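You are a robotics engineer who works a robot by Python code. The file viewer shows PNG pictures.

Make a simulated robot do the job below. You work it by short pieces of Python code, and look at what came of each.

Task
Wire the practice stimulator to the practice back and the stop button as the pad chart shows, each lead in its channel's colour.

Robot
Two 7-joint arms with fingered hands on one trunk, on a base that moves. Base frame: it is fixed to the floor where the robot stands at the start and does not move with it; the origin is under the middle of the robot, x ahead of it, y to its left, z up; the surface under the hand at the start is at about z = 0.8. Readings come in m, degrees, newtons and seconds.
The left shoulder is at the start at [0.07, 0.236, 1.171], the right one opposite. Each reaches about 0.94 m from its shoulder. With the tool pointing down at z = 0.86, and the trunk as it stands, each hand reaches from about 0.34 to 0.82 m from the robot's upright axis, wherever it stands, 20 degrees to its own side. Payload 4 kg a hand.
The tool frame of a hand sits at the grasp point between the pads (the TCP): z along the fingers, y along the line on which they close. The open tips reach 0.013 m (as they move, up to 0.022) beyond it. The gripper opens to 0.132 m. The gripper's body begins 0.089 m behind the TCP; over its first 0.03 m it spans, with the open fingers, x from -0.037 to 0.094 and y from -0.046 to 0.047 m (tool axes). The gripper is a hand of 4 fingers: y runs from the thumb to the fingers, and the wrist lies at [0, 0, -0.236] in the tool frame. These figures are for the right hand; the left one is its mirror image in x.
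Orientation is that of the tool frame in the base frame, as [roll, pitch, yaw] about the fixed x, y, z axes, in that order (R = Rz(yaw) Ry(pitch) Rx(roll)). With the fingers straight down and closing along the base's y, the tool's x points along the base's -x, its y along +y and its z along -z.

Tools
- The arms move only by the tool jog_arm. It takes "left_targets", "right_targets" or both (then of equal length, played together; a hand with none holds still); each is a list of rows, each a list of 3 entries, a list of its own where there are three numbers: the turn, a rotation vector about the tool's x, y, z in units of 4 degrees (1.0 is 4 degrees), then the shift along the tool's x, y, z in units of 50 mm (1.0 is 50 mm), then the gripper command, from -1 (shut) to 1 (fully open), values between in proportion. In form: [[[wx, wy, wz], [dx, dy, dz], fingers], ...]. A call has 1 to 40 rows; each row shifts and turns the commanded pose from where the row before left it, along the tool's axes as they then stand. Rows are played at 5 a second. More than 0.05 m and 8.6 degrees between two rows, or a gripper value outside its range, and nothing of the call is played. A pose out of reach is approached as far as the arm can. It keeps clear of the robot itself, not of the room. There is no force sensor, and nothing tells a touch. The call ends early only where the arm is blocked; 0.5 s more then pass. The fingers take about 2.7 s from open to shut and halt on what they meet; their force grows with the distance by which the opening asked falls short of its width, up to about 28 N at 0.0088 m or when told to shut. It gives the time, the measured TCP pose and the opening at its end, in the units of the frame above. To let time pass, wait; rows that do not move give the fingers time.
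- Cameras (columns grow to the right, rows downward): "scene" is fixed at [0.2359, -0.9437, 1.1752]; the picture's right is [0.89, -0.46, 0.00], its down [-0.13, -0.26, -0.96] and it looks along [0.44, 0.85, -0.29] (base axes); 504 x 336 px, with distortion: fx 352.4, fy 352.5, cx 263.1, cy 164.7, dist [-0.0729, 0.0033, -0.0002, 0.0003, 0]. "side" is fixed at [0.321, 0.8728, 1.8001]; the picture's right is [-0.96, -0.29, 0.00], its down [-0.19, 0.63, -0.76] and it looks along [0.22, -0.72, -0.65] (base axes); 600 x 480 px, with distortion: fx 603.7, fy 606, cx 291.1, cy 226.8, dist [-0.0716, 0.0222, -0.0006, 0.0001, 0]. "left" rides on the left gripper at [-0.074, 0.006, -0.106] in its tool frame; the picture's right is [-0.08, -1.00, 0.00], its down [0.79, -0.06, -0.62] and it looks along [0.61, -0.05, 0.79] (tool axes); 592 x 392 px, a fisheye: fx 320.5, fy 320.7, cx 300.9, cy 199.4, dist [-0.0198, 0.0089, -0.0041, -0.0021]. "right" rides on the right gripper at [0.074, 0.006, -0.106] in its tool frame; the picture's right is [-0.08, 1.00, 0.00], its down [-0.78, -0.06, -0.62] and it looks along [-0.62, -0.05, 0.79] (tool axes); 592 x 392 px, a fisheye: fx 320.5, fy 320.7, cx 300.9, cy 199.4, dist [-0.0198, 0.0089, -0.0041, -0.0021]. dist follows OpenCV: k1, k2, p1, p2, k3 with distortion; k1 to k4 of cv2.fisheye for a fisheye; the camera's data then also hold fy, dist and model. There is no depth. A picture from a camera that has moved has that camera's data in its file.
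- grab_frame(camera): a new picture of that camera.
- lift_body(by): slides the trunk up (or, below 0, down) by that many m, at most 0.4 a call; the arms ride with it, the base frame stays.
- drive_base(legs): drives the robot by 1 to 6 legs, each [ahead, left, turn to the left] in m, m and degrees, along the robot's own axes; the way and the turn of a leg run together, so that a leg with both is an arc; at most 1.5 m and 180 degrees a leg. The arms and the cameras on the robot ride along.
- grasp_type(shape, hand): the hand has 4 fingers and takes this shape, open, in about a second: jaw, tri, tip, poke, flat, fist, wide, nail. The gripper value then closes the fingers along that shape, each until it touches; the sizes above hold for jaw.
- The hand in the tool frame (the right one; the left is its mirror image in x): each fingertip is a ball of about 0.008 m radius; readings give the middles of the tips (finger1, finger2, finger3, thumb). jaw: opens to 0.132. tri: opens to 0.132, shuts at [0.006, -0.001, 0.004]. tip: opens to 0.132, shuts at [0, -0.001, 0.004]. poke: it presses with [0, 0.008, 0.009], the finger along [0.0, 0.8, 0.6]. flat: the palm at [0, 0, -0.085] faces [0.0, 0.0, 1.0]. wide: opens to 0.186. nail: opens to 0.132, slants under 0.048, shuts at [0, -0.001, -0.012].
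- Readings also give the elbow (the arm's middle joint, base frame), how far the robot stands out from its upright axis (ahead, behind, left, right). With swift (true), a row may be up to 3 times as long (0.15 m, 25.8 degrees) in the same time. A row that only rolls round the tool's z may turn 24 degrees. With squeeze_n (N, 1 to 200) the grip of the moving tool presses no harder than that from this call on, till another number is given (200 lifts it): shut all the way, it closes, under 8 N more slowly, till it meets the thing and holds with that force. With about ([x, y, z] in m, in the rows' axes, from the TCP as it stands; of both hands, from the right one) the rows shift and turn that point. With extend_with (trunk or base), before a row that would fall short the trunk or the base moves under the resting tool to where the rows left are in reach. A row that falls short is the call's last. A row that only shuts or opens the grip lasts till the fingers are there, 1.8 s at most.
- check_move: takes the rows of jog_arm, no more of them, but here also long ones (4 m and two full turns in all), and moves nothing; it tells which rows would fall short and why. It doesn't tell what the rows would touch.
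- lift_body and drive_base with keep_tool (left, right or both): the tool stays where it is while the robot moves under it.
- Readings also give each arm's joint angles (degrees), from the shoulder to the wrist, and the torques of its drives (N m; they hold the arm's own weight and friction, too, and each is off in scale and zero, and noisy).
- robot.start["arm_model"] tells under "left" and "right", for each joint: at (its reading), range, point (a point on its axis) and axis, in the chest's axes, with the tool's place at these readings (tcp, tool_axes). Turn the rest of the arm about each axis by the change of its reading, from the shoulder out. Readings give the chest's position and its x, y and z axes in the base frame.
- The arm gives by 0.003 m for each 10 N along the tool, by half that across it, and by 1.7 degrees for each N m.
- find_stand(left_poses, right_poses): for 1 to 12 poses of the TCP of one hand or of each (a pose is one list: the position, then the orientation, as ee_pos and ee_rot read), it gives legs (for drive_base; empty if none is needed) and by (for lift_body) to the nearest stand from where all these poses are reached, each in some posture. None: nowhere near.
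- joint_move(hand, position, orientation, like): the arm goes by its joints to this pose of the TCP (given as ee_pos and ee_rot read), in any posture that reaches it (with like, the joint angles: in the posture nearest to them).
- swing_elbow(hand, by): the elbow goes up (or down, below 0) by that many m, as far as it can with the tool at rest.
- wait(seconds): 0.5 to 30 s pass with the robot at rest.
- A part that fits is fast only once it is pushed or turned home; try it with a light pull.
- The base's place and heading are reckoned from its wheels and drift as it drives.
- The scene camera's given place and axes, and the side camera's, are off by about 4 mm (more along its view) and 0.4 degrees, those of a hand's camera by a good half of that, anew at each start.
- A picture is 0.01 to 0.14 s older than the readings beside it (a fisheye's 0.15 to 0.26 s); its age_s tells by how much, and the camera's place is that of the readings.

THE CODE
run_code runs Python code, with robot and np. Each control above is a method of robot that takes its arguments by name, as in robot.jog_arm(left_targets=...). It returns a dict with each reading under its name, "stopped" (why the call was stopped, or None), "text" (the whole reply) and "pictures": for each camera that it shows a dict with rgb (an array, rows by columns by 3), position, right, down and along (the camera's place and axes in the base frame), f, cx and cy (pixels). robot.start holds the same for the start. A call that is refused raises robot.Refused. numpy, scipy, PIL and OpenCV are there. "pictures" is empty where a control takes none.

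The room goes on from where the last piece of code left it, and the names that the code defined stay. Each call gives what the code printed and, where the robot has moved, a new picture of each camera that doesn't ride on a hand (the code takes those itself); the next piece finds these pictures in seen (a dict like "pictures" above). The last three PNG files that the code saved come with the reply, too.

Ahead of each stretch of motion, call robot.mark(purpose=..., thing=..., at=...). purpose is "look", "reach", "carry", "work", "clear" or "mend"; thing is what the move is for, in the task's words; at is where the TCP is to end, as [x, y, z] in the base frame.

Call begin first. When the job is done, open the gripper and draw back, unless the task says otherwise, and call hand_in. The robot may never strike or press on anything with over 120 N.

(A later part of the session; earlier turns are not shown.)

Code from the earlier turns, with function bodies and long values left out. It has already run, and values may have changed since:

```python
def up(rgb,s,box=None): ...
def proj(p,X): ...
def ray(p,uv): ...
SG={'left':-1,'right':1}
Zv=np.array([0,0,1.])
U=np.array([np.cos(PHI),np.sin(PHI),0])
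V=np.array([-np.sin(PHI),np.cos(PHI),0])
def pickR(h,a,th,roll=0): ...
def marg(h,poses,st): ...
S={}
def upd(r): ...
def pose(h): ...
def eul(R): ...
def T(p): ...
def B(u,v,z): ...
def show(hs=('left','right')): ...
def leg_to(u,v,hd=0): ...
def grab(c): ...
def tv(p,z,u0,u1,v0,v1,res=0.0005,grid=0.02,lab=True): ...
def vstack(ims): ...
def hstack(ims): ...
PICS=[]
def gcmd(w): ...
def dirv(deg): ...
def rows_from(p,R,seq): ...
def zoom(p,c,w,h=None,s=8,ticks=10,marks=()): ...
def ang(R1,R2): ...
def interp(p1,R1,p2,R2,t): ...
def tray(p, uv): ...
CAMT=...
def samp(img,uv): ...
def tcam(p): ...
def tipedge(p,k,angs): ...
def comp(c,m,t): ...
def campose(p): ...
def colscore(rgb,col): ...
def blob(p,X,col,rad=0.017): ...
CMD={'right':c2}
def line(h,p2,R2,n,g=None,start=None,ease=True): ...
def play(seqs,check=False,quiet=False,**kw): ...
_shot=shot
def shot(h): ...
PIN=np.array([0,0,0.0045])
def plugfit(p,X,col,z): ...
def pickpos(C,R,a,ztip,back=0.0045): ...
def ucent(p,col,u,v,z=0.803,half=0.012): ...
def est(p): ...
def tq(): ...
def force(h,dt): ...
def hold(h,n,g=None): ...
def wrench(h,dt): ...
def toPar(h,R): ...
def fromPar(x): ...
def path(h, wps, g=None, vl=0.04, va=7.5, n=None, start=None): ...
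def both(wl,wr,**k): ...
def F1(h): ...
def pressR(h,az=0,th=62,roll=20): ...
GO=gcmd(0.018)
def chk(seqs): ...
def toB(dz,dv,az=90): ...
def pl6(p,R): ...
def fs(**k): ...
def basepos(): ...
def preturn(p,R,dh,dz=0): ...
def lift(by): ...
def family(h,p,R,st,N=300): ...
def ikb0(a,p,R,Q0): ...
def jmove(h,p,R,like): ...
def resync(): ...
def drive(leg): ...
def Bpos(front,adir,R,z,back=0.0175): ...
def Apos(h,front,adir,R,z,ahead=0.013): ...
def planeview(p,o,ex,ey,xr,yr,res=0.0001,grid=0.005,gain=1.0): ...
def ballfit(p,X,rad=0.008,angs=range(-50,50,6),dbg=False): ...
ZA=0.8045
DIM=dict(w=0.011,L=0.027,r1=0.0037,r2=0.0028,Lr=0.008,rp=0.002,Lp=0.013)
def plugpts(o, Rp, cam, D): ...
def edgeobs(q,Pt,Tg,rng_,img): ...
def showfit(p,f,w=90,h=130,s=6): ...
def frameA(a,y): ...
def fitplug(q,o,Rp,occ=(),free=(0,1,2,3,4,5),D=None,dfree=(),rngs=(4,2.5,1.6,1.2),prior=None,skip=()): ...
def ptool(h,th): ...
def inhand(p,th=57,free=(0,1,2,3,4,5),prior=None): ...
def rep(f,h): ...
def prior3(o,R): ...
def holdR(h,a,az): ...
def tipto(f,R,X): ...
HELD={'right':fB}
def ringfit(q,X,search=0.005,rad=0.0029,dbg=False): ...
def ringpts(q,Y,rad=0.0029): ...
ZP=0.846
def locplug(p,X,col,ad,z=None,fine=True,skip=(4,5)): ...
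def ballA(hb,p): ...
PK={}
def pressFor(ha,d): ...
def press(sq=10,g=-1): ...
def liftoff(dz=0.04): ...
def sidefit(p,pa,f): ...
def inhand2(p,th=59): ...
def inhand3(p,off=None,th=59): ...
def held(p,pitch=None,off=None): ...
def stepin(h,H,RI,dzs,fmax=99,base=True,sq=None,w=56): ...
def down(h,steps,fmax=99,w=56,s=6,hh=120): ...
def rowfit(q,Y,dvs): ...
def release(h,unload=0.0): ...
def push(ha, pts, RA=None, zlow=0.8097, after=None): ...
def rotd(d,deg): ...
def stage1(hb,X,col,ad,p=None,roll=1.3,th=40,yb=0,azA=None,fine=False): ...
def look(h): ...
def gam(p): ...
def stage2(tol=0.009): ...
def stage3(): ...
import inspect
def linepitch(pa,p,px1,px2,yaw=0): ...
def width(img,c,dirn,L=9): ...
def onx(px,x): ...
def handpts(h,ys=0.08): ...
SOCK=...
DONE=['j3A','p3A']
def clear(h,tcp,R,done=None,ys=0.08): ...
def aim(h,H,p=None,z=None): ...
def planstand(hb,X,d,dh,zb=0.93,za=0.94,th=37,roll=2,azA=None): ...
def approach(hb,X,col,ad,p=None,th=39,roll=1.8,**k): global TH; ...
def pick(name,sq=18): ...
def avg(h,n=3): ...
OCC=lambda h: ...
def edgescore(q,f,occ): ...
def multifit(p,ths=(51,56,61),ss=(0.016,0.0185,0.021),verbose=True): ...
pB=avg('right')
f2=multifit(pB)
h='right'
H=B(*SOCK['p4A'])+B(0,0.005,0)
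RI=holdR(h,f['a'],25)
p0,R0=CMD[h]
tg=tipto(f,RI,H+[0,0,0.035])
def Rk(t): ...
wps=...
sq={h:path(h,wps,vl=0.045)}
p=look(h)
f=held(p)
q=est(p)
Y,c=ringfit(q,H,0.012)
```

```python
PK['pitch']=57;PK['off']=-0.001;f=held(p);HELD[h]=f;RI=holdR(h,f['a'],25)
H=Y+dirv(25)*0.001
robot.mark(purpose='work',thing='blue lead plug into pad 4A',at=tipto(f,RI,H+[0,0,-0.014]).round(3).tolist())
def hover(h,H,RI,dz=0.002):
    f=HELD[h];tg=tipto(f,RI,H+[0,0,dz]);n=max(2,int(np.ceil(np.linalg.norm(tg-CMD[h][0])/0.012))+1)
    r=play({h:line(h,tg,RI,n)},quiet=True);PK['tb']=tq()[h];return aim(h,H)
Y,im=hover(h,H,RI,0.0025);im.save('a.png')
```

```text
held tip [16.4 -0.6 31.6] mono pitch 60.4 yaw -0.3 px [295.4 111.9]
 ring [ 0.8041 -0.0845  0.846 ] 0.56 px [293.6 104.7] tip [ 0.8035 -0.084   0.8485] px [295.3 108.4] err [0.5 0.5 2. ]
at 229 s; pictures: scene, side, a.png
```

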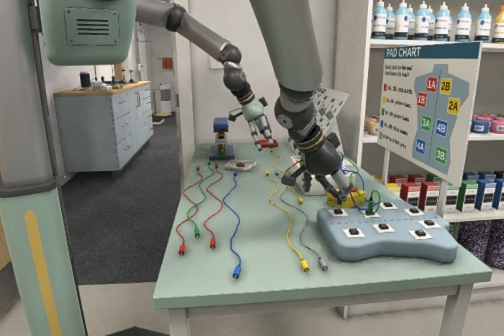

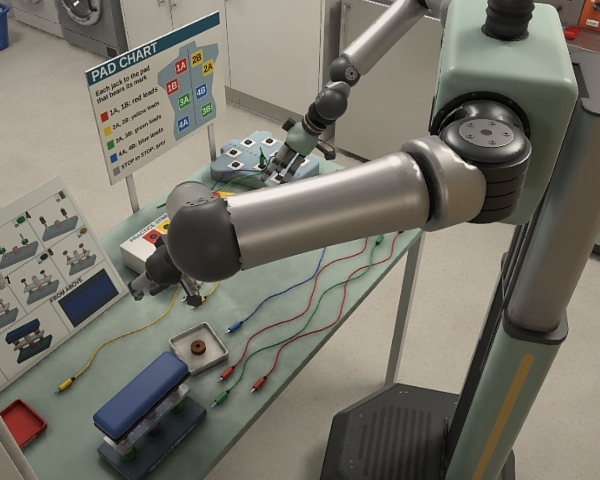

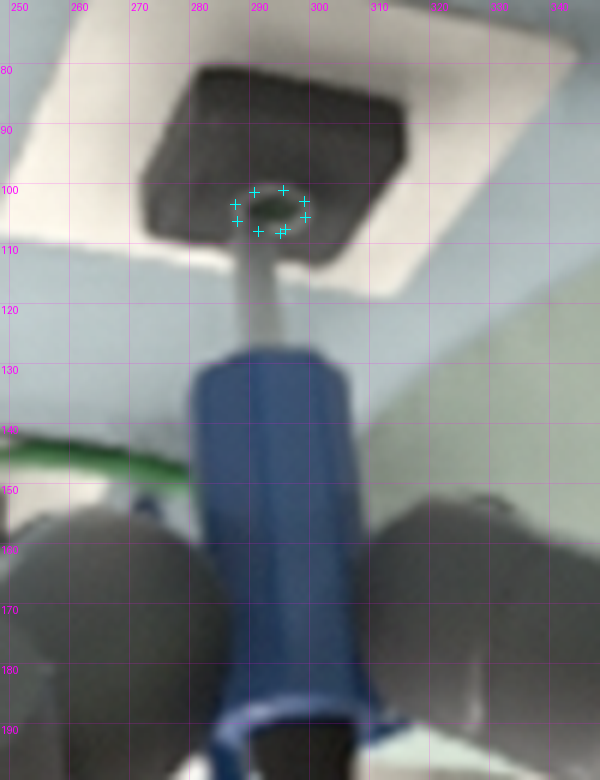

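```python
def heldpx(h,px,pitch,yaw,off):
    q=tcam(dict(PICS[-1],h=h)) if PICS[-1]['h']==h else tcam(shot(h));cam=CAMT[h]['position'];d=ray(q,np.array(px,float))
    a=ptool(h,pitch);a[1]=np.sin(np.radians(yaw));a/=np.linalg.norm(a);e3=np.cross(a,[0,1,0])*SG[h];k=((PIN-cam)@e3-off)/(d@e3)
    f=dict(tipc=cam+d*k,a=a);print(' tipc',(f['tipc']*1000).round(1));return f
p2=avg(h);f=heldpx(h,(290.4,110.7),57,-3.2,-0.001);HELD[h]=f
def sqfit(q,X,z,half=0.03):
    res=0.0001;g=np.arange(-half,half,res);uu,vv=np.meshgrid(g,g,indexing='ij');X=X.copy();X[2]=z
    im=samp(q['rgb'].astype(float),proj(q,X+uu[...,None]*U+vv[...,None]*V));return im
ims=[]
for pp in(p,p2):
    t=T(Y);ims.append(tv(est(pp),0.838,t[0]-0.03,t[0]+0.03,t[1]-0.03,t[1]+0.03,0.0001,0.005))
hstack(ims).save('a.png')
```

```text
tipc [16.9 -2.9 32.3]
at 229 s; pictures: a.png
```

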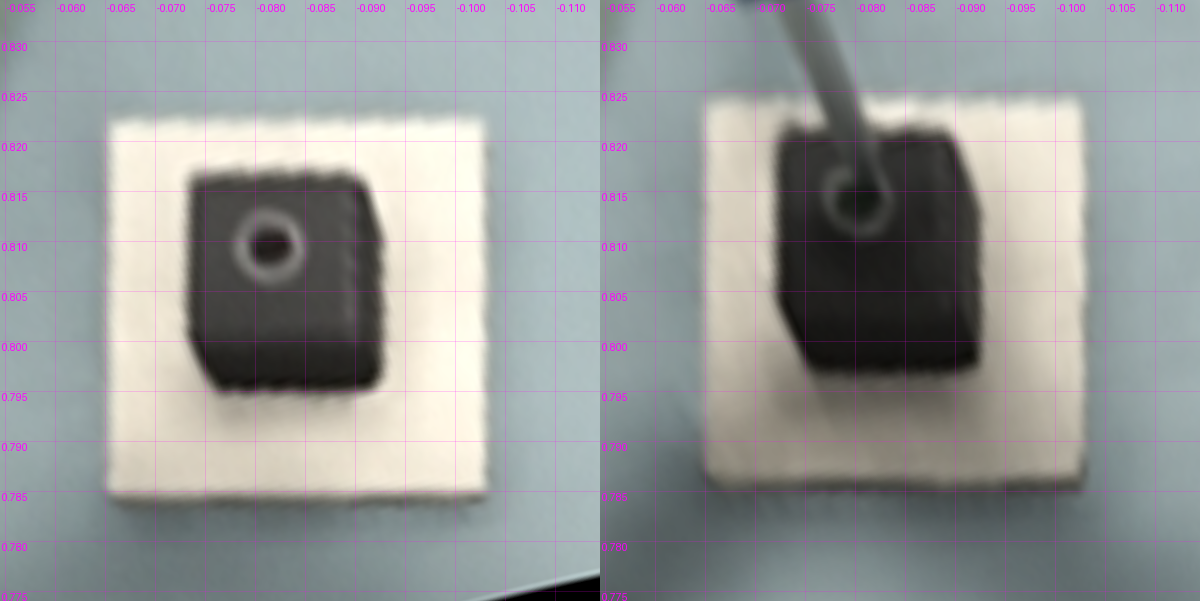

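```python
H=B(0.8050,-0.0842,ZP);RI=holdR(h,f['a'],25)
def enter(h,H,RI,dzs=(0.001,-0.003,-0.006),fmax=4.5):
    f=HELD[h];ims=[]
    for k,dz in enumerate(dzs):
        tg=tipto(f,RI,H+[0,0,dz]);n=max(1,int(np.ceil(max(np.linalg.norm(tg-CMD[h][0])/0.004,ang(RI,CMD[h][1])/2))))
        r=play({h:line(h,tg,RI,n,ease=False)},quiet=True);F=force(h,tq()[h]-PK['tb']);p=look(h);print(dz,F,(T(pose(h)[0]-CMD[h][0])*1000).round(1),S[h+'_grip_width'])
        ims.append(zoom(dict(p,rgb=(255*(p['rgb']/255.)**0.6).astype(np.uint8)),(297,140),70,120,6,10))
        if F[2]>fmax: break
    return ims,F
ims,F=enter(h,H,RI,(0.001,-0.003));hstack(ims).save('a.png')
```

```text
0.001 [ 1.5  1.4 -2. ] [0.7 0.8 3.1] 0.0075
-0.003 [ 1.9  1.4 -2.4] [ 0.7 -0.   2.3] 0.0075
at 230 s; pictures: scene, side, a.png
```

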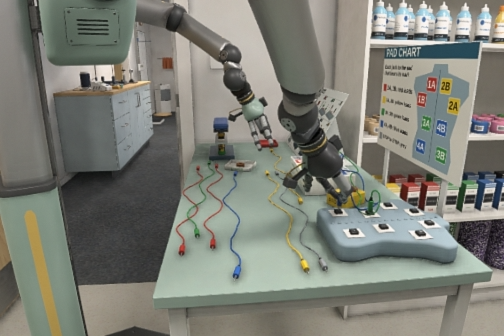

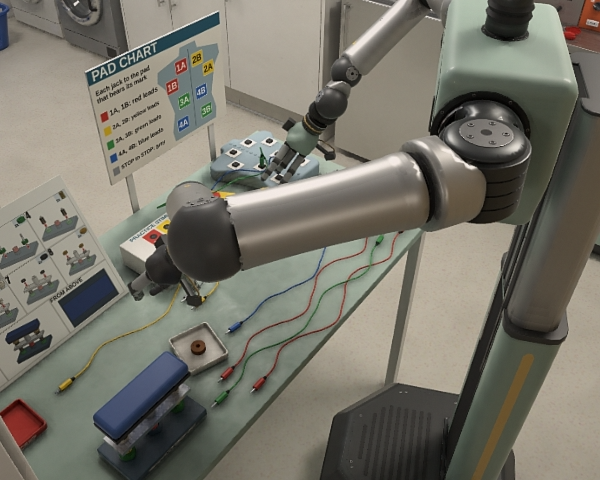

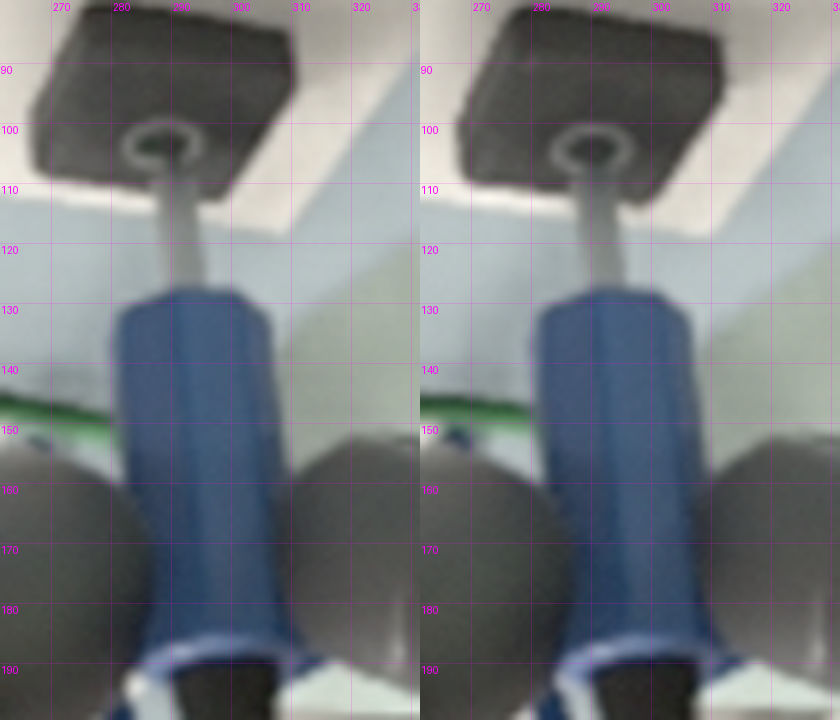

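```python
p=look(h);print(p.get('age_s'),p.keys());Y,im=aim(h,H);im.save('a.png');print(force(h,tq()[h]-PK['tb']))
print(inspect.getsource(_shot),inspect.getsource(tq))
for pp in PICS[-12:]: print(pp['h'],pp.get('age_s'),T(pp['tp']),T(pp['cmd'][0]))
```

```text
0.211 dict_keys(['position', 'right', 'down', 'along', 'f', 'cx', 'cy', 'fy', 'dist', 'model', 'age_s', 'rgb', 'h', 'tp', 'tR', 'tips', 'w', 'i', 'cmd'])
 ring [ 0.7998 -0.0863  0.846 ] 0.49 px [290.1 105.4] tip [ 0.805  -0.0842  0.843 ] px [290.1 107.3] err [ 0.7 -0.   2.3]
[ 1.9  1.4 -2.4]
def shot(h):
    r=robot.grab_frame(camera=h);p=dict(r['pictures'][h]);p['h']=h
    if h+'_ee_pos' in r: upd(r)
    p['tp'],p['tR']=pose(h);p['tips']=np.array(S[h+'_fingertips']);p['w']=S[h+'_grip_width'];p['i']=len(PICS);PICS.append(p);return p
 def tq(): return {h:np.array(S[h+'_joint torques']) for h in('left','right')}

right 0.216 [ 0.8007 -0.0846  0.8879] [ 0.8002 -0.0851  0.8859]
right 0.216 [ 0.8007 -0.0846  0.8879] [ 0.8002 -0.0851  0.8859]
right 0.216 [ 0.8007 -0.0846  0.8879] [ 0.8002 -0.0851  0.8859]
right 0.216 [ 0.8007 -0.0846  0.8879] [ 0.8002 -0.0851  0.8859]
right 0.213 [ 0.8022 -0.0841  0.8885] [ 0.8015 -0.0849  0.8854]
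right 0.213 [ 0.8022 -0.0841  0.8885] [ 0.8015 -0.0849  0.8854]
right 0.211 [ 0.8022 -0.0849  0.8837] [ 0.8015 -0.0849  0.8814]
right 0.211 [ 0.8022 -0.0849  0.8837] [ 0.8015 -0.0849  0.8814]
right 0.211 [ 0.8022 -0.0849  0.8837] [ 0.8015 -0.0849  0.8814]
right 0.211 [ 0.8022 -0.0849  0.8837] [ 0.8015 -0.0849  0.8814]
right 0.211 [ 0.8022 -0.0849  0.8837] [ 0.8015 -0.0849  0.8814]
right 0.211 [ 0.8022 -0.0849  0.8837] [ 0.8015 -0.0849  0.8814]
at 230 s; pictures: a.png
```

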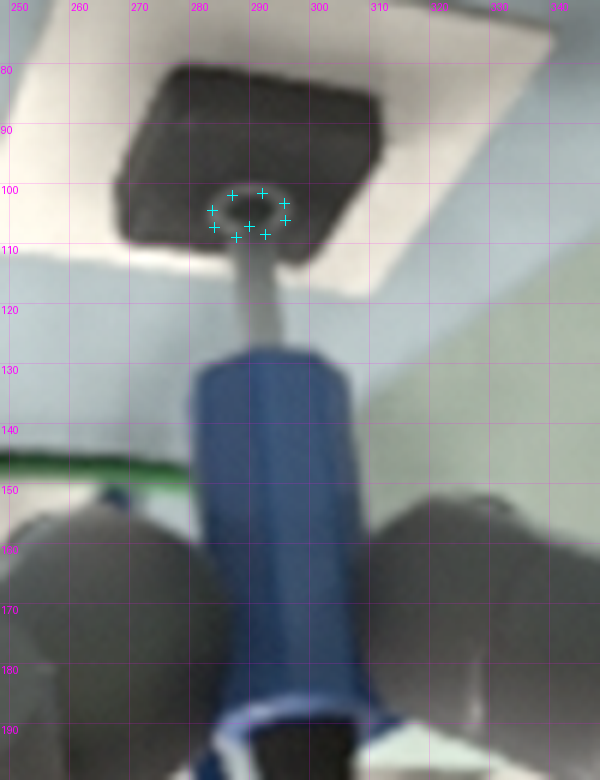

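```python
r=upd(robot.wait(seconds=0.5));Y,im=aim(h,H);im.save('a.png');print(force(h,tq()[h]-PK['tb']))
```

```text
ring [ 0.8034 -0.0845  0.846 ] 0.53 px [291.1 110.4] tip [ 0.805  -0.0842  0.843 ] px [290.1 107.3] err [ 0.3 -0.4  2.6]
[ 1.4  1.2 -1.6]
at 231 s; pictures: scene, side, a.png
```

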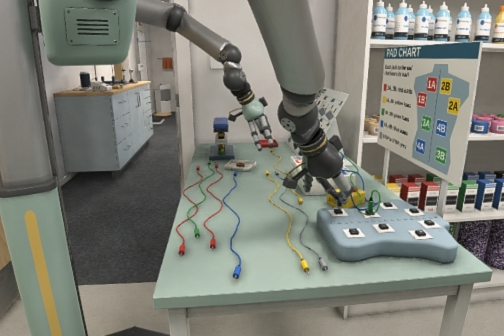

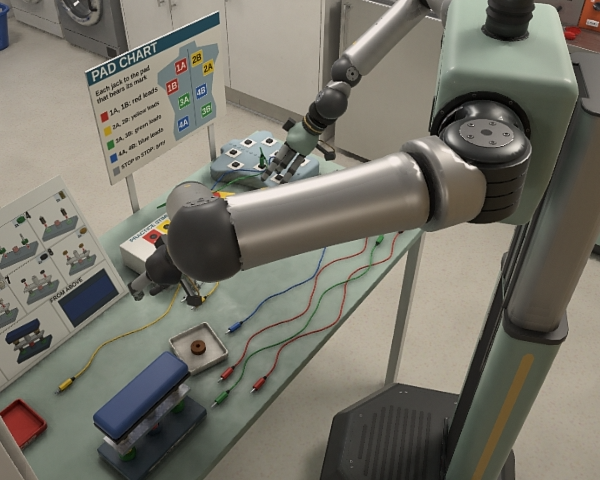

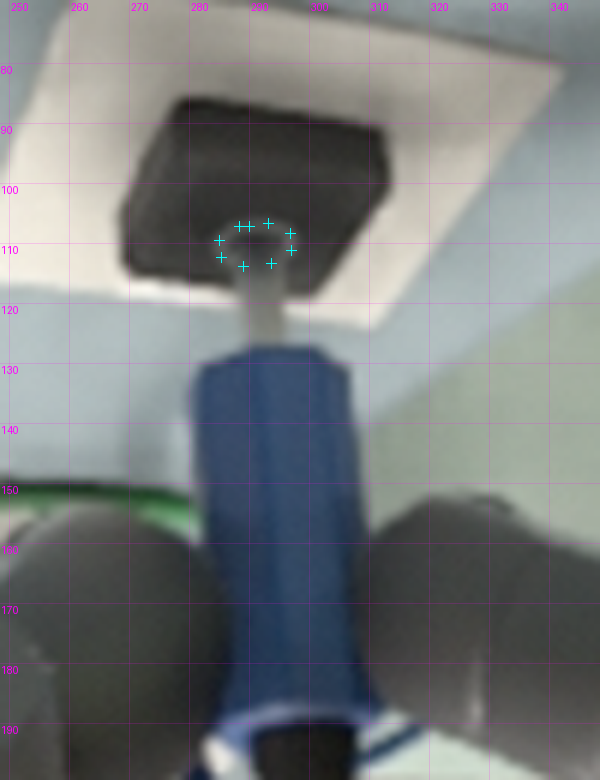

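```python
def view(p,w=70,hh=120,s=6,c=(297,145),gm=0.6): return zoom(dict(p,rgb=(255*(p['rgb']/255.)**gm).astype(np.uint8)),c,w,hh,s,10)
def down(h,steps,fmax=99,w=70,s=6,hh=120):
    ims=[]
    for d in steps:
        tg=CMD[h][0]+(np.array([0,0,-d]) if np.isscalar(d) else d);n=max(1,int(np.ceil(np.linalg.norm(tg-CMD[h][0])/0.004)))
        sq=line(h,tg,CMD[h][1],n,ease=False);r=play({h:sq+sq[-1:]},quiet=True);F=force(h,tq()[h]-PK['tb']);p=look(h)
        print(np.round(d,4),F,(T(pose(h)[0]-CMD[h][0])*1000).round(1),S[h+'_grip_width']);ims.append(view(p,w,hh,s))
        if F[2]>fmax: break
    return ims,F
def enter(h,H,RI,dzs=(-0.002,-0.006),fmax=4.5):
    f=HELD[h];ims=[]
    for k,dz in enumerate(dzs):
        tg=tipto(f,RI,H+[0,0,dz]);n=max(1,int(np.ceil(max(np.linalg.norm(tg-CMD[h][0])/0.004,ang(RI,CMD[h][1])/2))))
        sq=line(h,tg,RI,n,ease=False);r=play({h:sq+sq[-1:]},quiet=True);F=force(h,tq()[h]-PK['tb']);p=look(h);print(dz,F,(T(pose(h)[0]-CMD[h][0])*1000).round(1),S[h+'_grip_width'])
        ims.append(view(p))
        if F[2]>fmax: break
    return ims,F
def hover(h,H,RI,dz=0.002):
    f=HELD[h];tg=tipto(f,RI,H+[0,0,dz]);n=max(2,int(np.ceil(np.linalg.norm(tg-CMD[h][0])/0.012))+1)
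    sq=line(h,tg,RI,n);r=play({h:sq+sq[-1:]},quiet=True);PK['tb']=tq()[h];return aim(h,H)
PK['tb']=tq()[h]
ims,F=down(h,[0.005],fmax=6)
if F[2]<=6:
    im,F=down(h,[0.011,0.003,0.002],fmax=15);ims+=im
hstack(ims).save('a.png')
```

```text
0.005 [-0.8 -1.   5. ] [0.9 0.3 4.8] 0.008
0.011 [-1.9 -2.7 18. ] [ 0.4  0.3 12.3] 0.0095
at 233 s; pictures: scene, side, a.png
```

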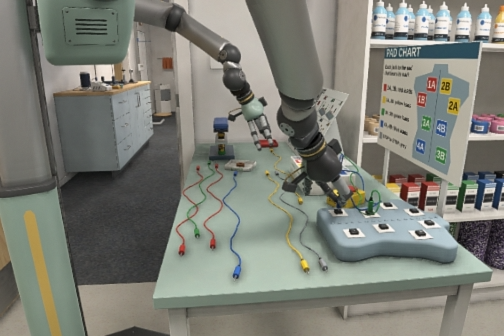

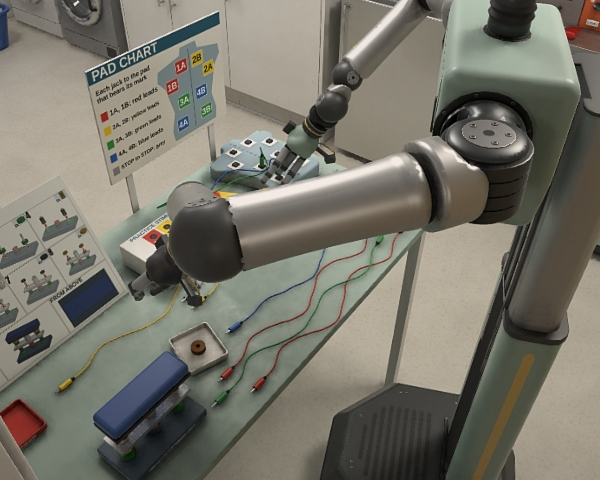

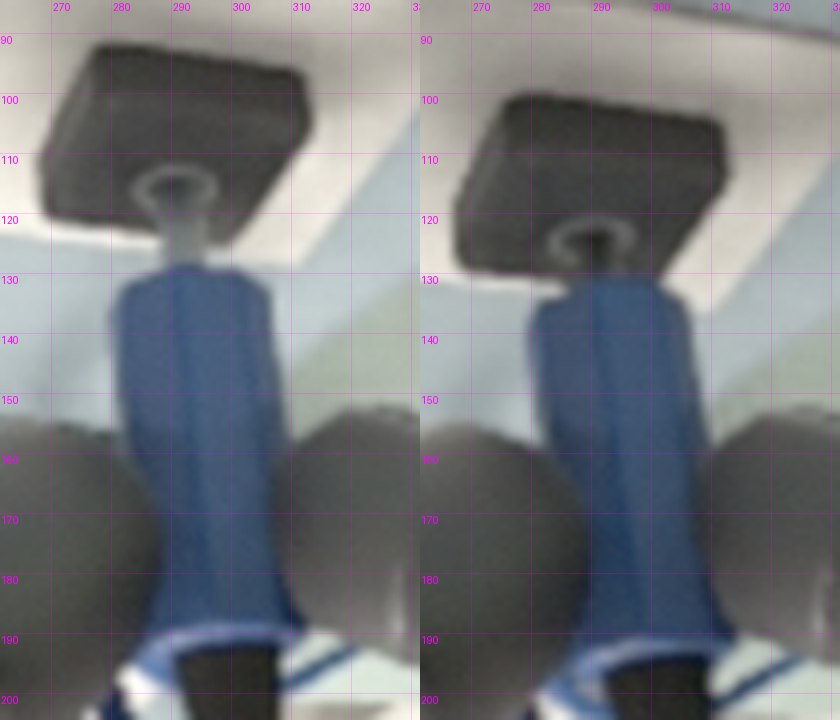

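```python
p=avg(h);q=p
def tiltview(p,Hs,gap):
    q=dict(p);Y,c=ringfit(q,Hs,0.005);print('ring (measured pose)',T(Y),c)
    pts=[proj(q,Y+Zv*z) for z in(0,gap,gap+0.0268,gap+0.0348)]
    o=Y+Zv*gap;Rp=frameA(-Zv,p['tR'][:,1]);Pt,Tg,vis,G=plugpts(o,Rp,q['position'],DIM)
    return Y,zoom(gam(p),(297,160),90,150,6,10,marks=pts+list(proj(q,Pt[vis&(G!=4)&(G!=5)]))[::2])
Y,im=tiltview(p,H,0.0068)
f2=multifit(p,ths=(50,57,64),ss=(0.017,0.019));print('axis in table frame',T(p['tR']@f2['R'][:,0]))
hstack([im,showfit(p,f2,90,150,6)]).save('a.png');print(S['right_fingertips'])
```

```text
ring (measured pose) [ 0.8086 -0.0841  0.846 ] 0.6619070172309875
0.72 pitch 48.8 yaw -5.3 pinch in plug frame mm [-17.4  -0.1  -2.1] tip [19.  -3.6 29.3] rms 0.32 sd [0.3 0.2 0.6 0.9 1.  0.4]
0.642 pitch 52.6 yaw -0.0 pinch in plug frame mm [-14.9  -0.4   9. ] tip [24.6  1.1 22.1] rms 0.35 sd [0.3 0.1 0.7 1.3 0.8 0.3]
0.602 pitch 50.3 yaw -4.2 pinch in plug frame mm [-18.9  -0.8  -4.5] tip [17.4 -3.4 32.5] rms 0.34 sd [0.4 0.3 0.7 0.8 1.  0.4]
0.597 pitch 49.9 yaw -4.2 pinch in plug frame mm [-19.1  -1.   -5. ] tip [17.3 -3.4 32.9] rms 0.28 sd [0.4 0.3 0.7 0.8 1.  0.4]
axis in table frame [-0.1018 -0.0917 -0.9906]
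[[0.0227, 0.0885, -0.0013], [0.0002, 0.0094, 0.0032], [-0.0227, 0.0775, 0.0035], [-0.0002, -0.0128, 0.0018]]
at 233 s; pictures: a.png
```

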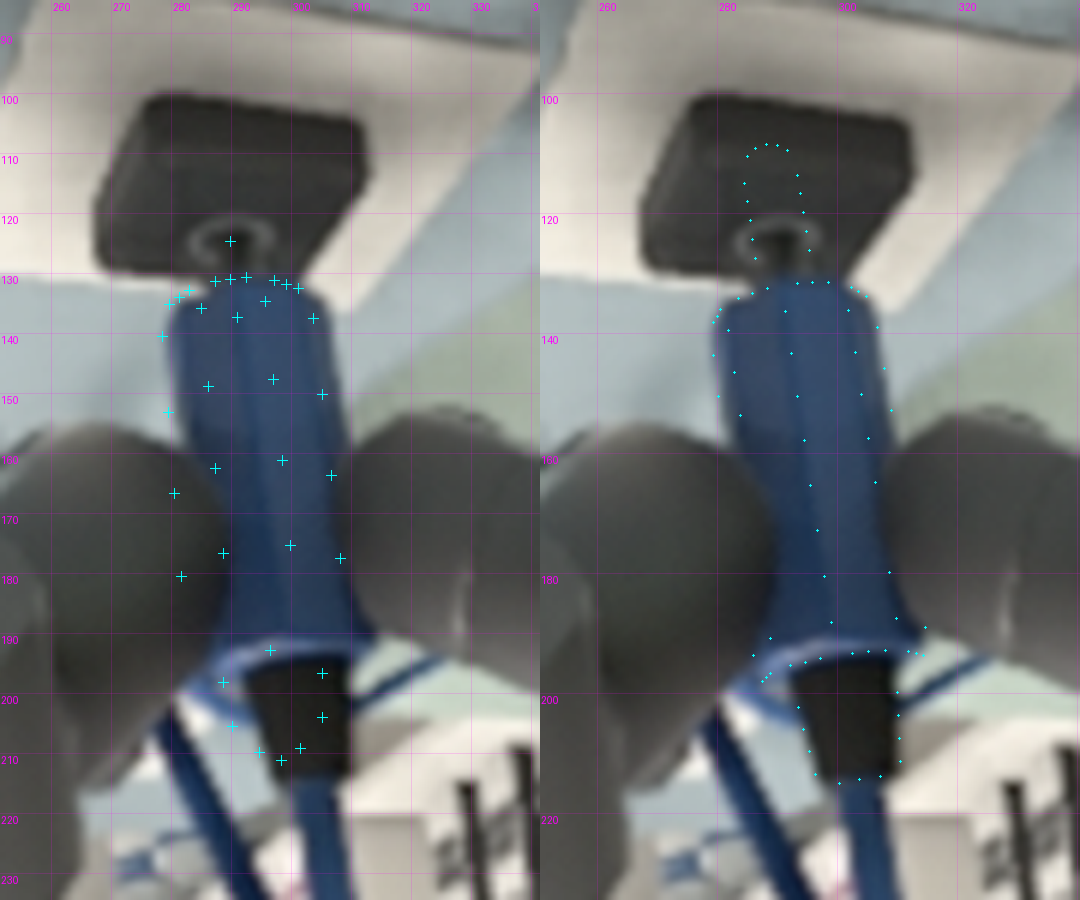

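```python
ims,F=down(h,[B(-0.0025,-0.0018,0.005)],fmax=20)
p=avg(h);f2=multifit(p,ths=(50,56),ss=(0.017,0.019));print('axis in table frame',T(p['tR']@f2['R'][:,0]))
im,F=down(h,[0.004,0.003],fmax=15);ims+=im
hstack(ims).save('a.png')
```

```text
[-0.003  -0.0008  0.005 ] [ 0.1 -0.6  7.9] [2.6 1.7 7.3] 0.0096
0.688 pitch 51.9 yaw -5.4 pinch in plug frame mm [-16.5   0.6   0.4] tip [19.2 -3.4 28.1] rms 0.32 sd [0.5 0.2 0.8 1.  1.3 0.4]
0.652 pitch 58.2 yaw -5.4 pinch in plug frame mm [-16.2   0.9   1.6] tip [17.3 -3.3 29.1] rms 0.27 sd [0.7 0.3 0.9 1.  1.  0.3]
0.633 pitch 57.7 yaw -4.4 pinch in plug frame mm [-11.1   3.6  14.3] tip [25.9 -2.3 17.8] rms 0.27 sd [0.4 0.1 0.6 1.  0.7 0.4]
0.549 pitch 41.7 yaw -3.5 pinch in plug frame mm [-19.6  -1.6  -5.9] tip [21.  -3.  31.3] rms 0.34 sd [0.2 0.3 0.6 0.9 1.  0.4]
axis in table frame [-0.0572 -0.0749 -0.9955]
0.004 [ 0.6 -0.3 10.9] [1.4 1.5 7.7] 0.0096
0.003 [-0.6 -1.9 13.9] [1.2 1.5 8.7] 0.0096
at 235 s; pictures: scene, side, a.png
```

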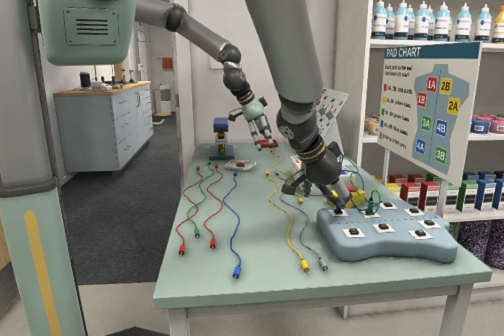

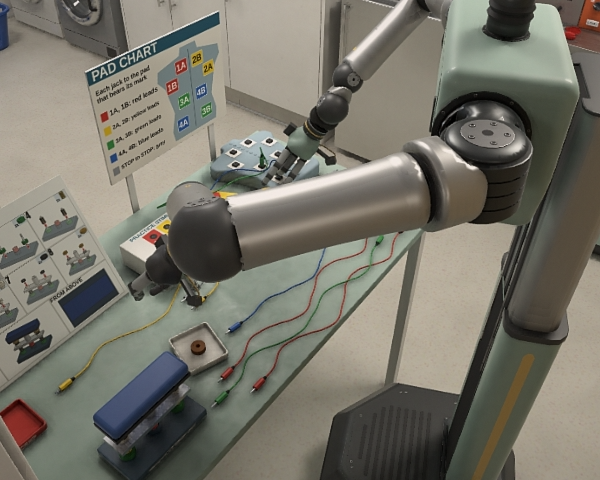

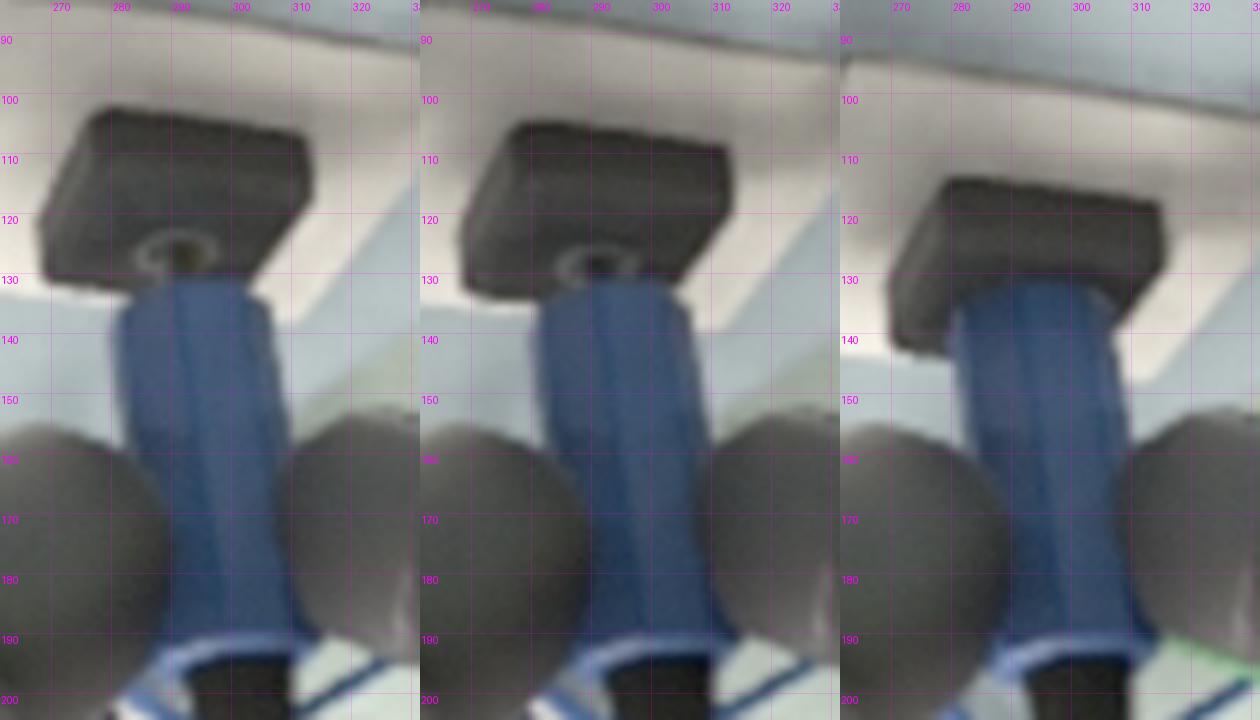

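```python
ims,F=down(h,[0.002,-0.013])
if F[2]<-2.5:
    PK['name']='blue lead plug in pad 4A';p=release(h,-0.002);ims.append(zoom(gam(p),(299,110),240,200,4,20));DONE.append('p4A')
hstack(ims).save('a.png')
```

```text
0.002 [-0.5 -2.5 16.9] [ 1.2  1.6 10.4] 0.0096
-0.013 [-0.7  0.4 -8.5] [ 1.3 -0.4 -0.7] 0.0081
at 239 s; pictures: scene, side, a.png
```

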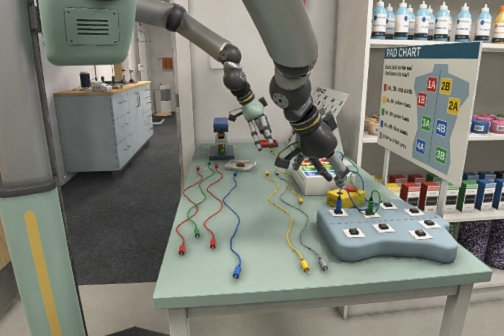

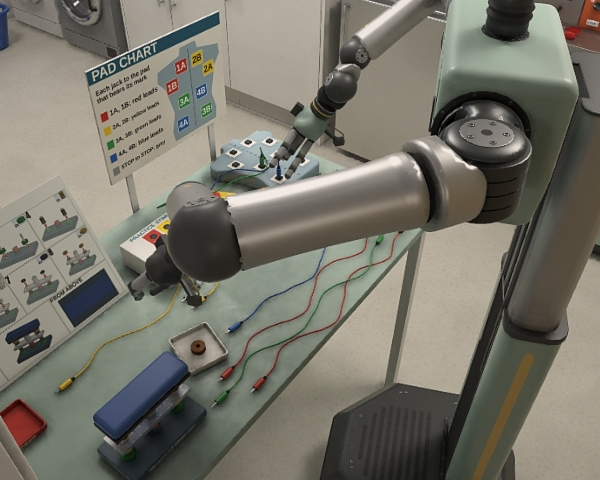

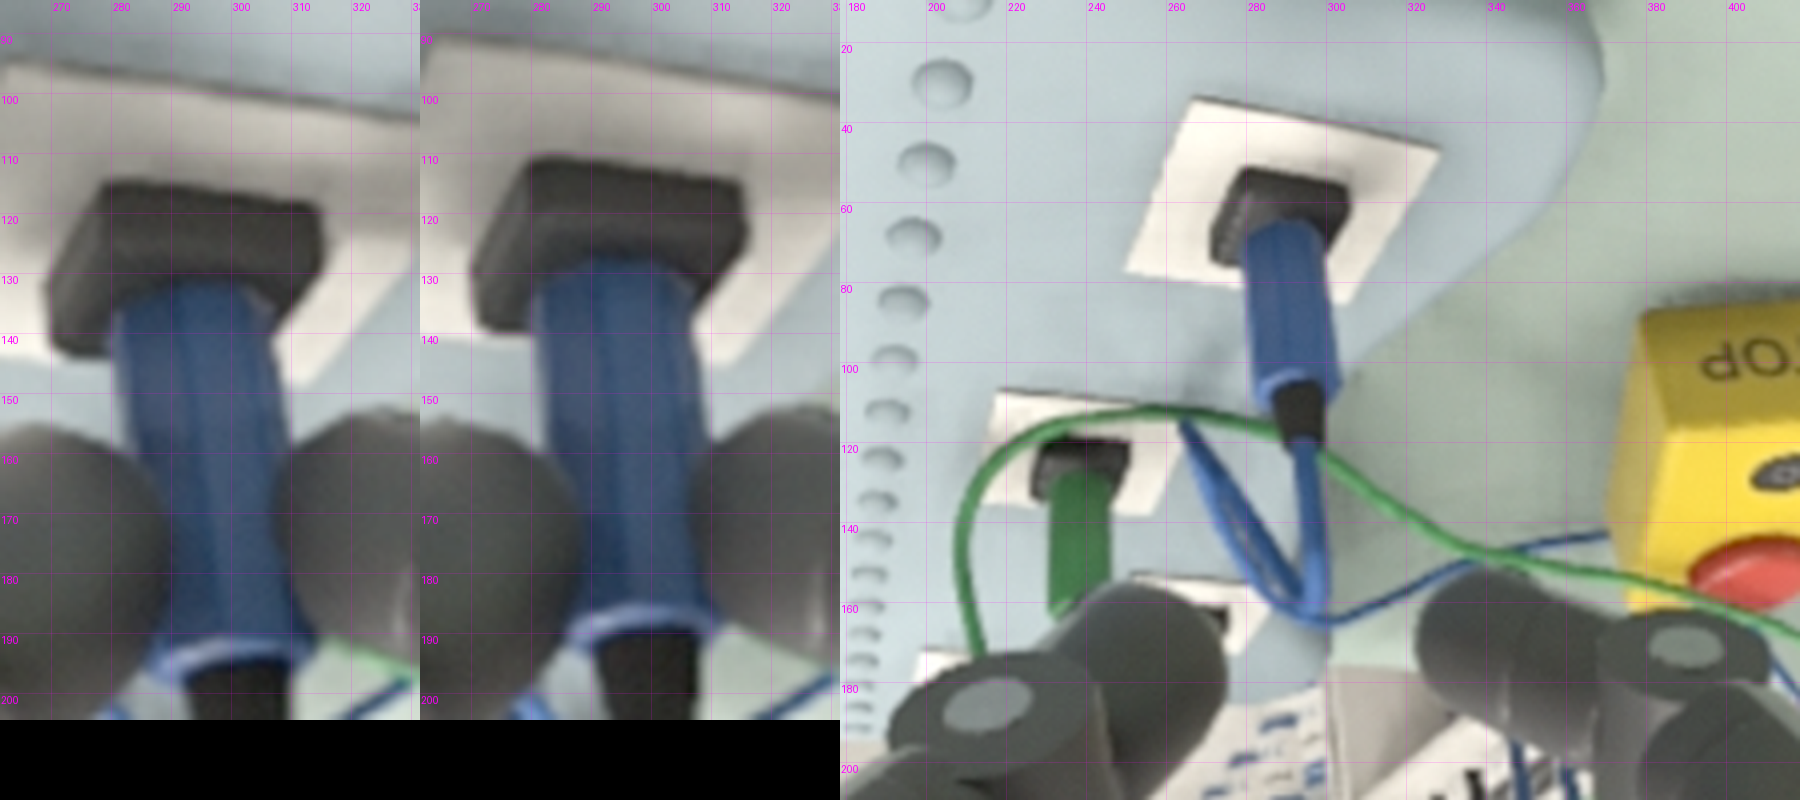

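```python
X=B(0.660,0.340,ZA);d=dirv(90);RB=pickR('right',d,39,1.8);pB=Bpos(X+d*0.0134,d,RB,0.90,0.018)+B(-0.01,-0.02,0)
p0,R0=CMD['right']
def Rk(h,R0,R1,t): return fromPar(toPar(h,R0)*(1-t)+toPar(h,R1)*t)
robot.mark(purpose='reach',thing='yellow lead, left plug',at=B(0.658,0.335,0.815).round(3).tolist())
sq={'right':path('right',[(B(0.71,0.0,0.97),Rk('right',R0,RB,0.3)),(pB,RB)],g=GO)};t=chk(sq);print(len(sq['right']),t)
if t.startswith('every'):
    r=play(sq);p=look('right');q=est(p)
    C,d2,f=locplug(p,B(0.692,0.342,ZA),'y',d,fine=False)
    hstack([up(gam(p)['rgb'],1.5),tv(q,0.804,0.56,0.82,0.2,0.44,0.0004,0.02)]).save('a.png')
```

```text
19 every row is in reach
right err mm [ 0.  -0.4 -0.2] deg [ 0.03 -0.27 -0.28] w 0.0184 q [ 63.  30. -94. 100. -34. -22. 162.]
 plug [0.6919 0.3446 0.8045] dir 95.3 size [12.  20.3] rms None
at 244 s; pictures: scene, side, a.png
```

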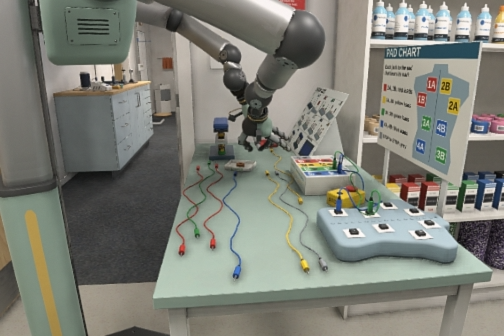

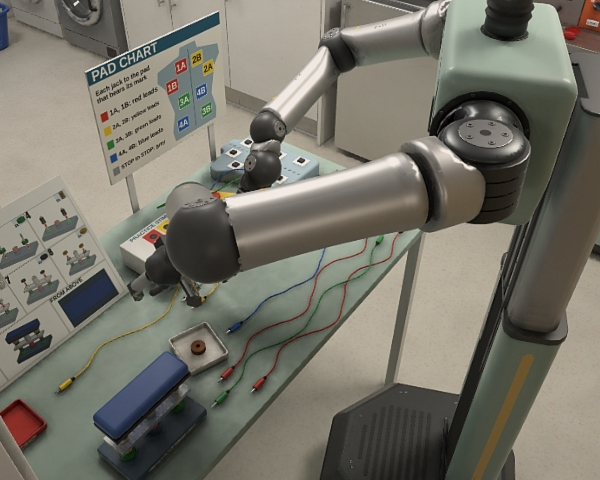

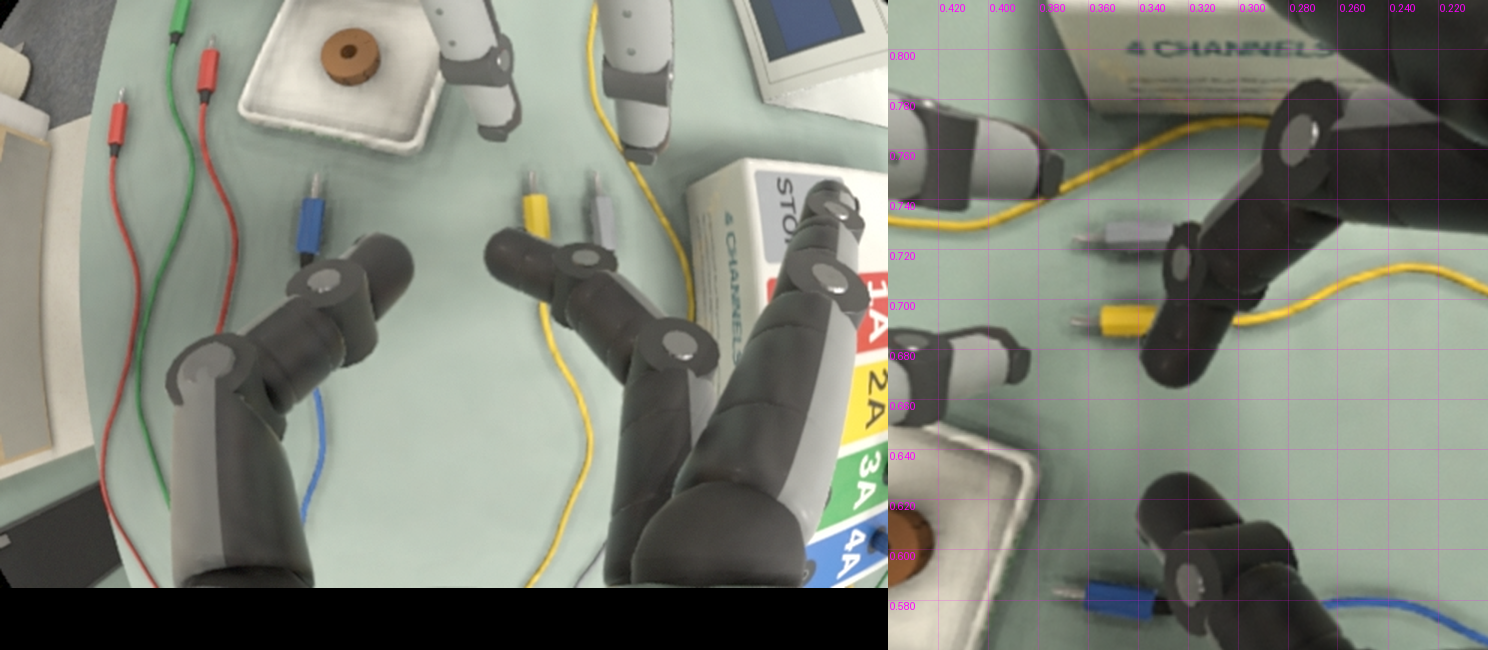

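```python
RA=pressFor('left',dirv(90))
robot.mark(purpose='work',thing='slide yellow lead plug into reach',at=(B(0.671,0.330,0.81)-RA@F1('left')).round(3).tolist())
ok=push('left',[(0.7067,0.330),(0.671,0.330)],RA,after=B(0.662,0.372,0.84))
p=look('right');q=est(p);C,d2,f=locplug(p,B(0.659,0.342,ZA),'y',d,fine=False)
hstack([up(gam(p)['rgb'],1.5),tv(q,0.804,0.56,0.82,0.2,0.44,0.0004,0.02)]).save('a.png')
```

```text
left err mm [-0.  -0.3  1. ] deg [ 0.11 -0.1   0.23] w 0.0183 q [  82.   33. -119.   97.  -44.  -42.   27.]
 plug [0.6587 0.344  0.8045] dir 90.4 size [11.7 28. ] rms None
at 249 s; pictures: scene, side, a.png
```

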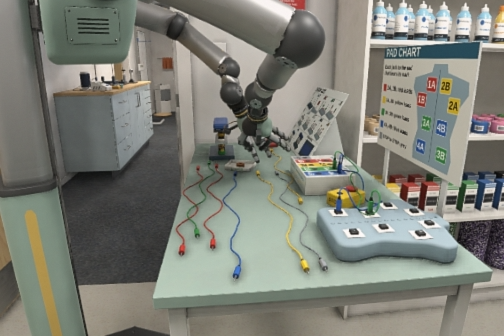

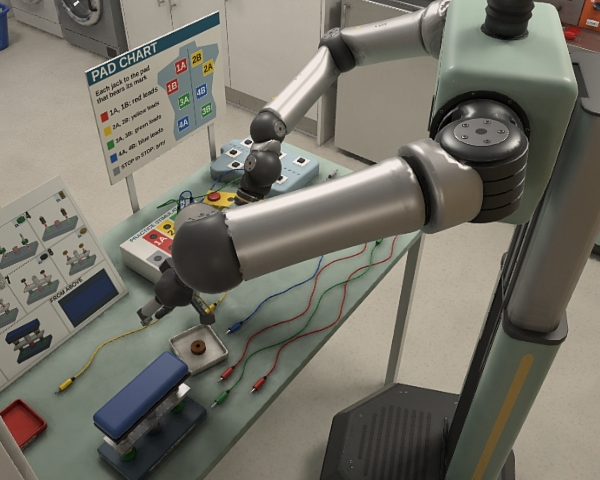

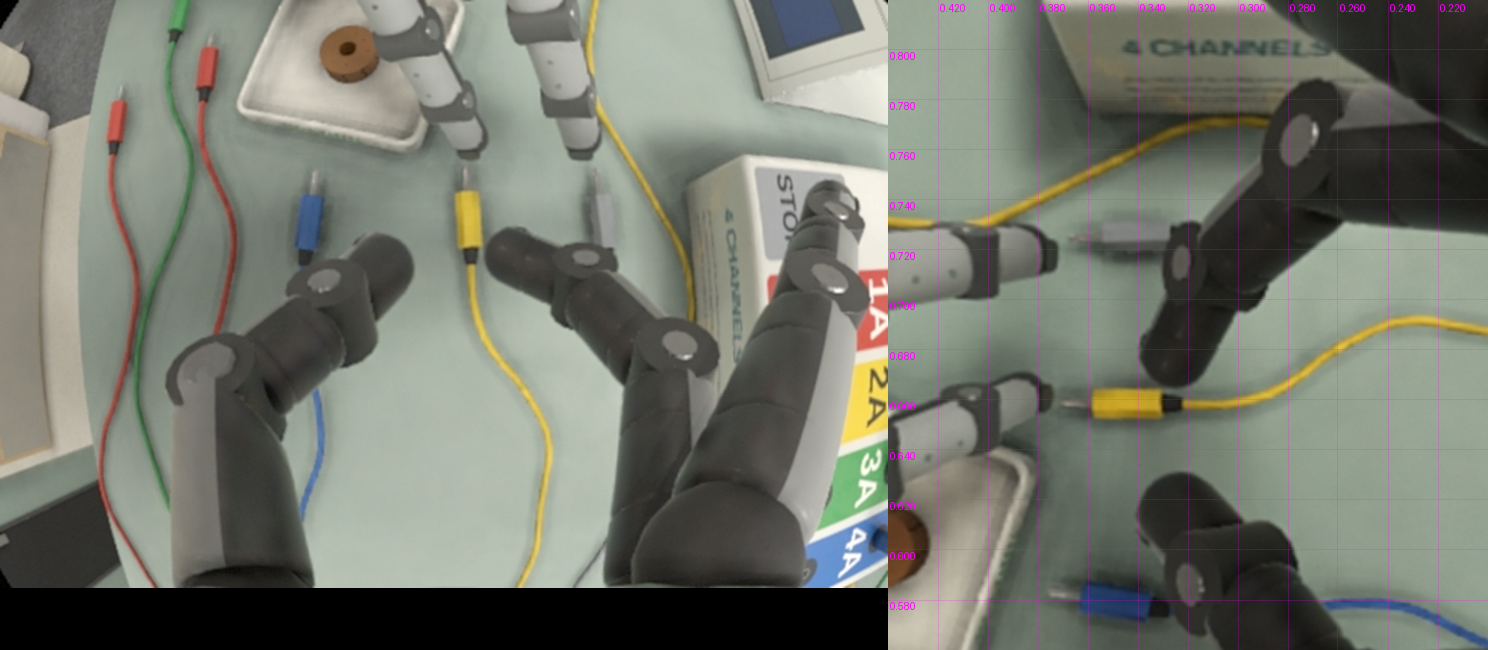

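```python
robot.mark(purpose='reach',thing='yellow lead, left plug',at=(C+[0,0,0.01]).round(3).tolist())
print(approach('right',C,'y',d2,p))
```

```text
plug [0.6587 0.344  0.8045] dir 90.1 size [11.7 27.9] rms None
 plug [0.658  0.3431 0.8045] dir 90.6 size [11.9 28.1] rms 0.51
 ball off mm [-1.6  2. ]
 F [-0.6 -1.6  4.5] dz [np.float64(0.7), np.float64(1.1)]
 plug [0.6598 0.3425 0.8045] dir 90.4 size [11.6 28.3] rms 0.49
 ball off mm [0.3 1.7]
 corr B [ 1.7 -0.6  0. ] A [-0.  -1.5 -0. ]
True
at 251 s; pictures: scene, side, a.png
```

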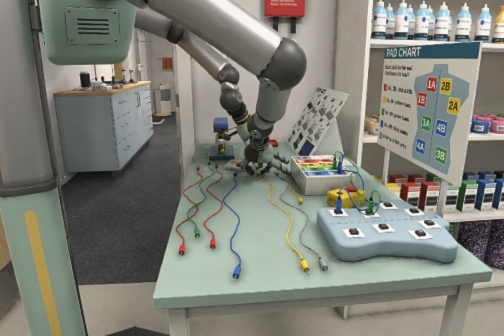

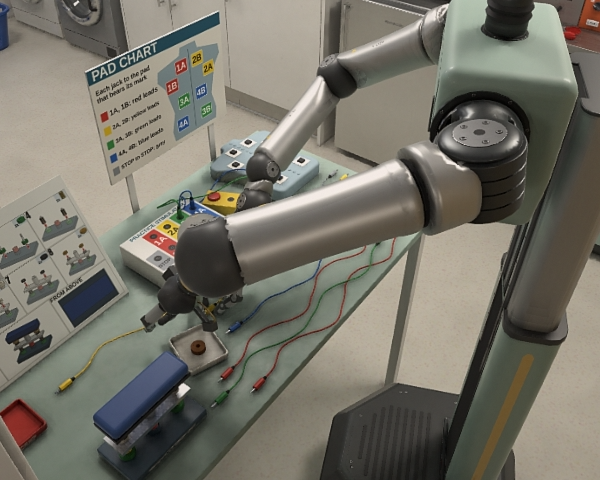

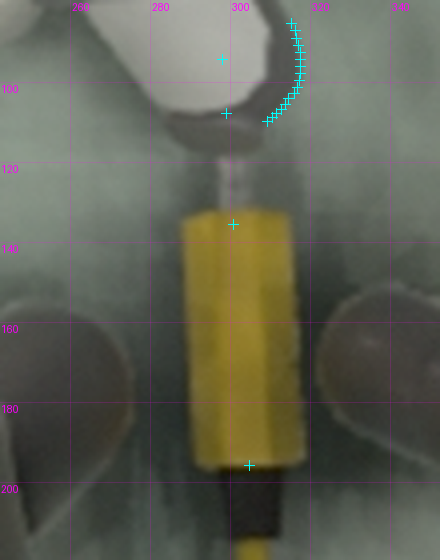

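```python
def pick(name,sq=18):
    hb,ha=PK['hb'],PK['ha'];p,f=press(sq);im0=showfit(p,f,90,130,5)
    if S[hb+'_grip_width']<0.0065 or f['rms']>0.7: im0.save('a.png');print('NOT lifted');return False
    robot.mark(purpose='carry',thing=name,at=(CMD[hb][0]+[0,0,0.04]).round(3).tolist());PK['name']=name
    im=liftoff();PK['pB']=avg(hb);PK['pA']=avg(ha);f2=multifit(PK['pB'],ths=(52,58),ss=(0.018,0.0205))
    im.save('a.png');hstack([showfit(PK['pB'],f2,90,130,7),view(PK['pB'],70,130,7,(297,160))]).save('b.png');return True
pick('yellow lead plug')
```

```text
left err mm [-1.1  0.7  1. ] deg [-0.08  0.06  0.36] w 0.0183 q [  79.   31. -120.   94.  -40.  -43.   25.]
right err mm [-1.2 -0.4  0.4] deg [ 0.27 -0.17 -0.19] w 0.0093 q [ 56.  22. -97.  83. -24. -17. 153.]
[[0.0231, 0.0965, -0.0071], [-0.0004, 0.0096, 0.0038], [-0.0234, 0.0932, -0.0051], [-0.0003, -0.0138, 0.0029]]
 s 21.4 off 0.1
pitch 65.1 yaw 2.2 pinch in plug frame mm [-12.9   0.6   8.4] tip [18.9  0.3 25.4] rms 0.25 sd [0.7 0.1 0.8 0.8 0.9 0.2]
left err mm [ 0.8 -0.1  1.4] deg [-0.08  0.16  0.32] w 0.0183 q [  86.   34. -116.  102.  -52.  -42.   33.]
right err mm [ 0.2 -0.8 -0.5] deg [ 0.03 -0.27 -0.28] w 0.0097 q [ 60.  25. -96.  89. -29. -19. 157.]
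[[0.023, 0.0791, 0.0026], [0.0003, 0.0104, 0.0044], [-0.0233, 0.0887, -0.0008], [-0.0003, -0.0138, 0.0029]]
pitch 50.2 yaw 0.1 pinch in plug frame mm [-19.3   1.2  -2.3] tip [19.5 -1.1 31.6] rms 0.38 sd [0.3 0.1 0.6 1.  1.  0.2]
pitch 57.0 yaw -0.6 pinch in plug frame mm [-16.2  -1.6  -2.9] tip [13.8 -1.2 31.5] rms 0.25 sd [0.1 0.1 1.4 0.3]
tipc [ 0.0193 -0.001   0.0274]
0.755 pitch 50.0 yaw 0.3 pinch in plug frame mm [-19.3   1.2  -2.5] tip [19.5 -1.  31.7] rms 0.42 sd [0.3 0.1 0.6 1.  0.9 0.2]
0.754 pitch 50.1 yaw 0.3 pinch in plug frame mm [-19.4   1.2  -2.5] tip [19.5 -1.  31.7] rms 0.4 sd [0.3 0.1 0.6 1.  0.9 0.2]
0.679 pitch 57.8 yaw -0.0 pinch in plug frame mm [-17.3   0.8   2.5] tip [18.7 -0.9 29.7] rms 0.22 sd [0.5 0.1 0.6 0.8 0.9 0.2]
0.679 pitch 56.0 yaw -0.0 pinch in plug frame mm [-17.6   0.9   1.6] tip [19.  -0.9 29.8] rms 0.28 sd [0.6 0.1 0.8 0.9 1.3 0.2]
at 255 s; pictures: scene, side, a.png, b.png
```

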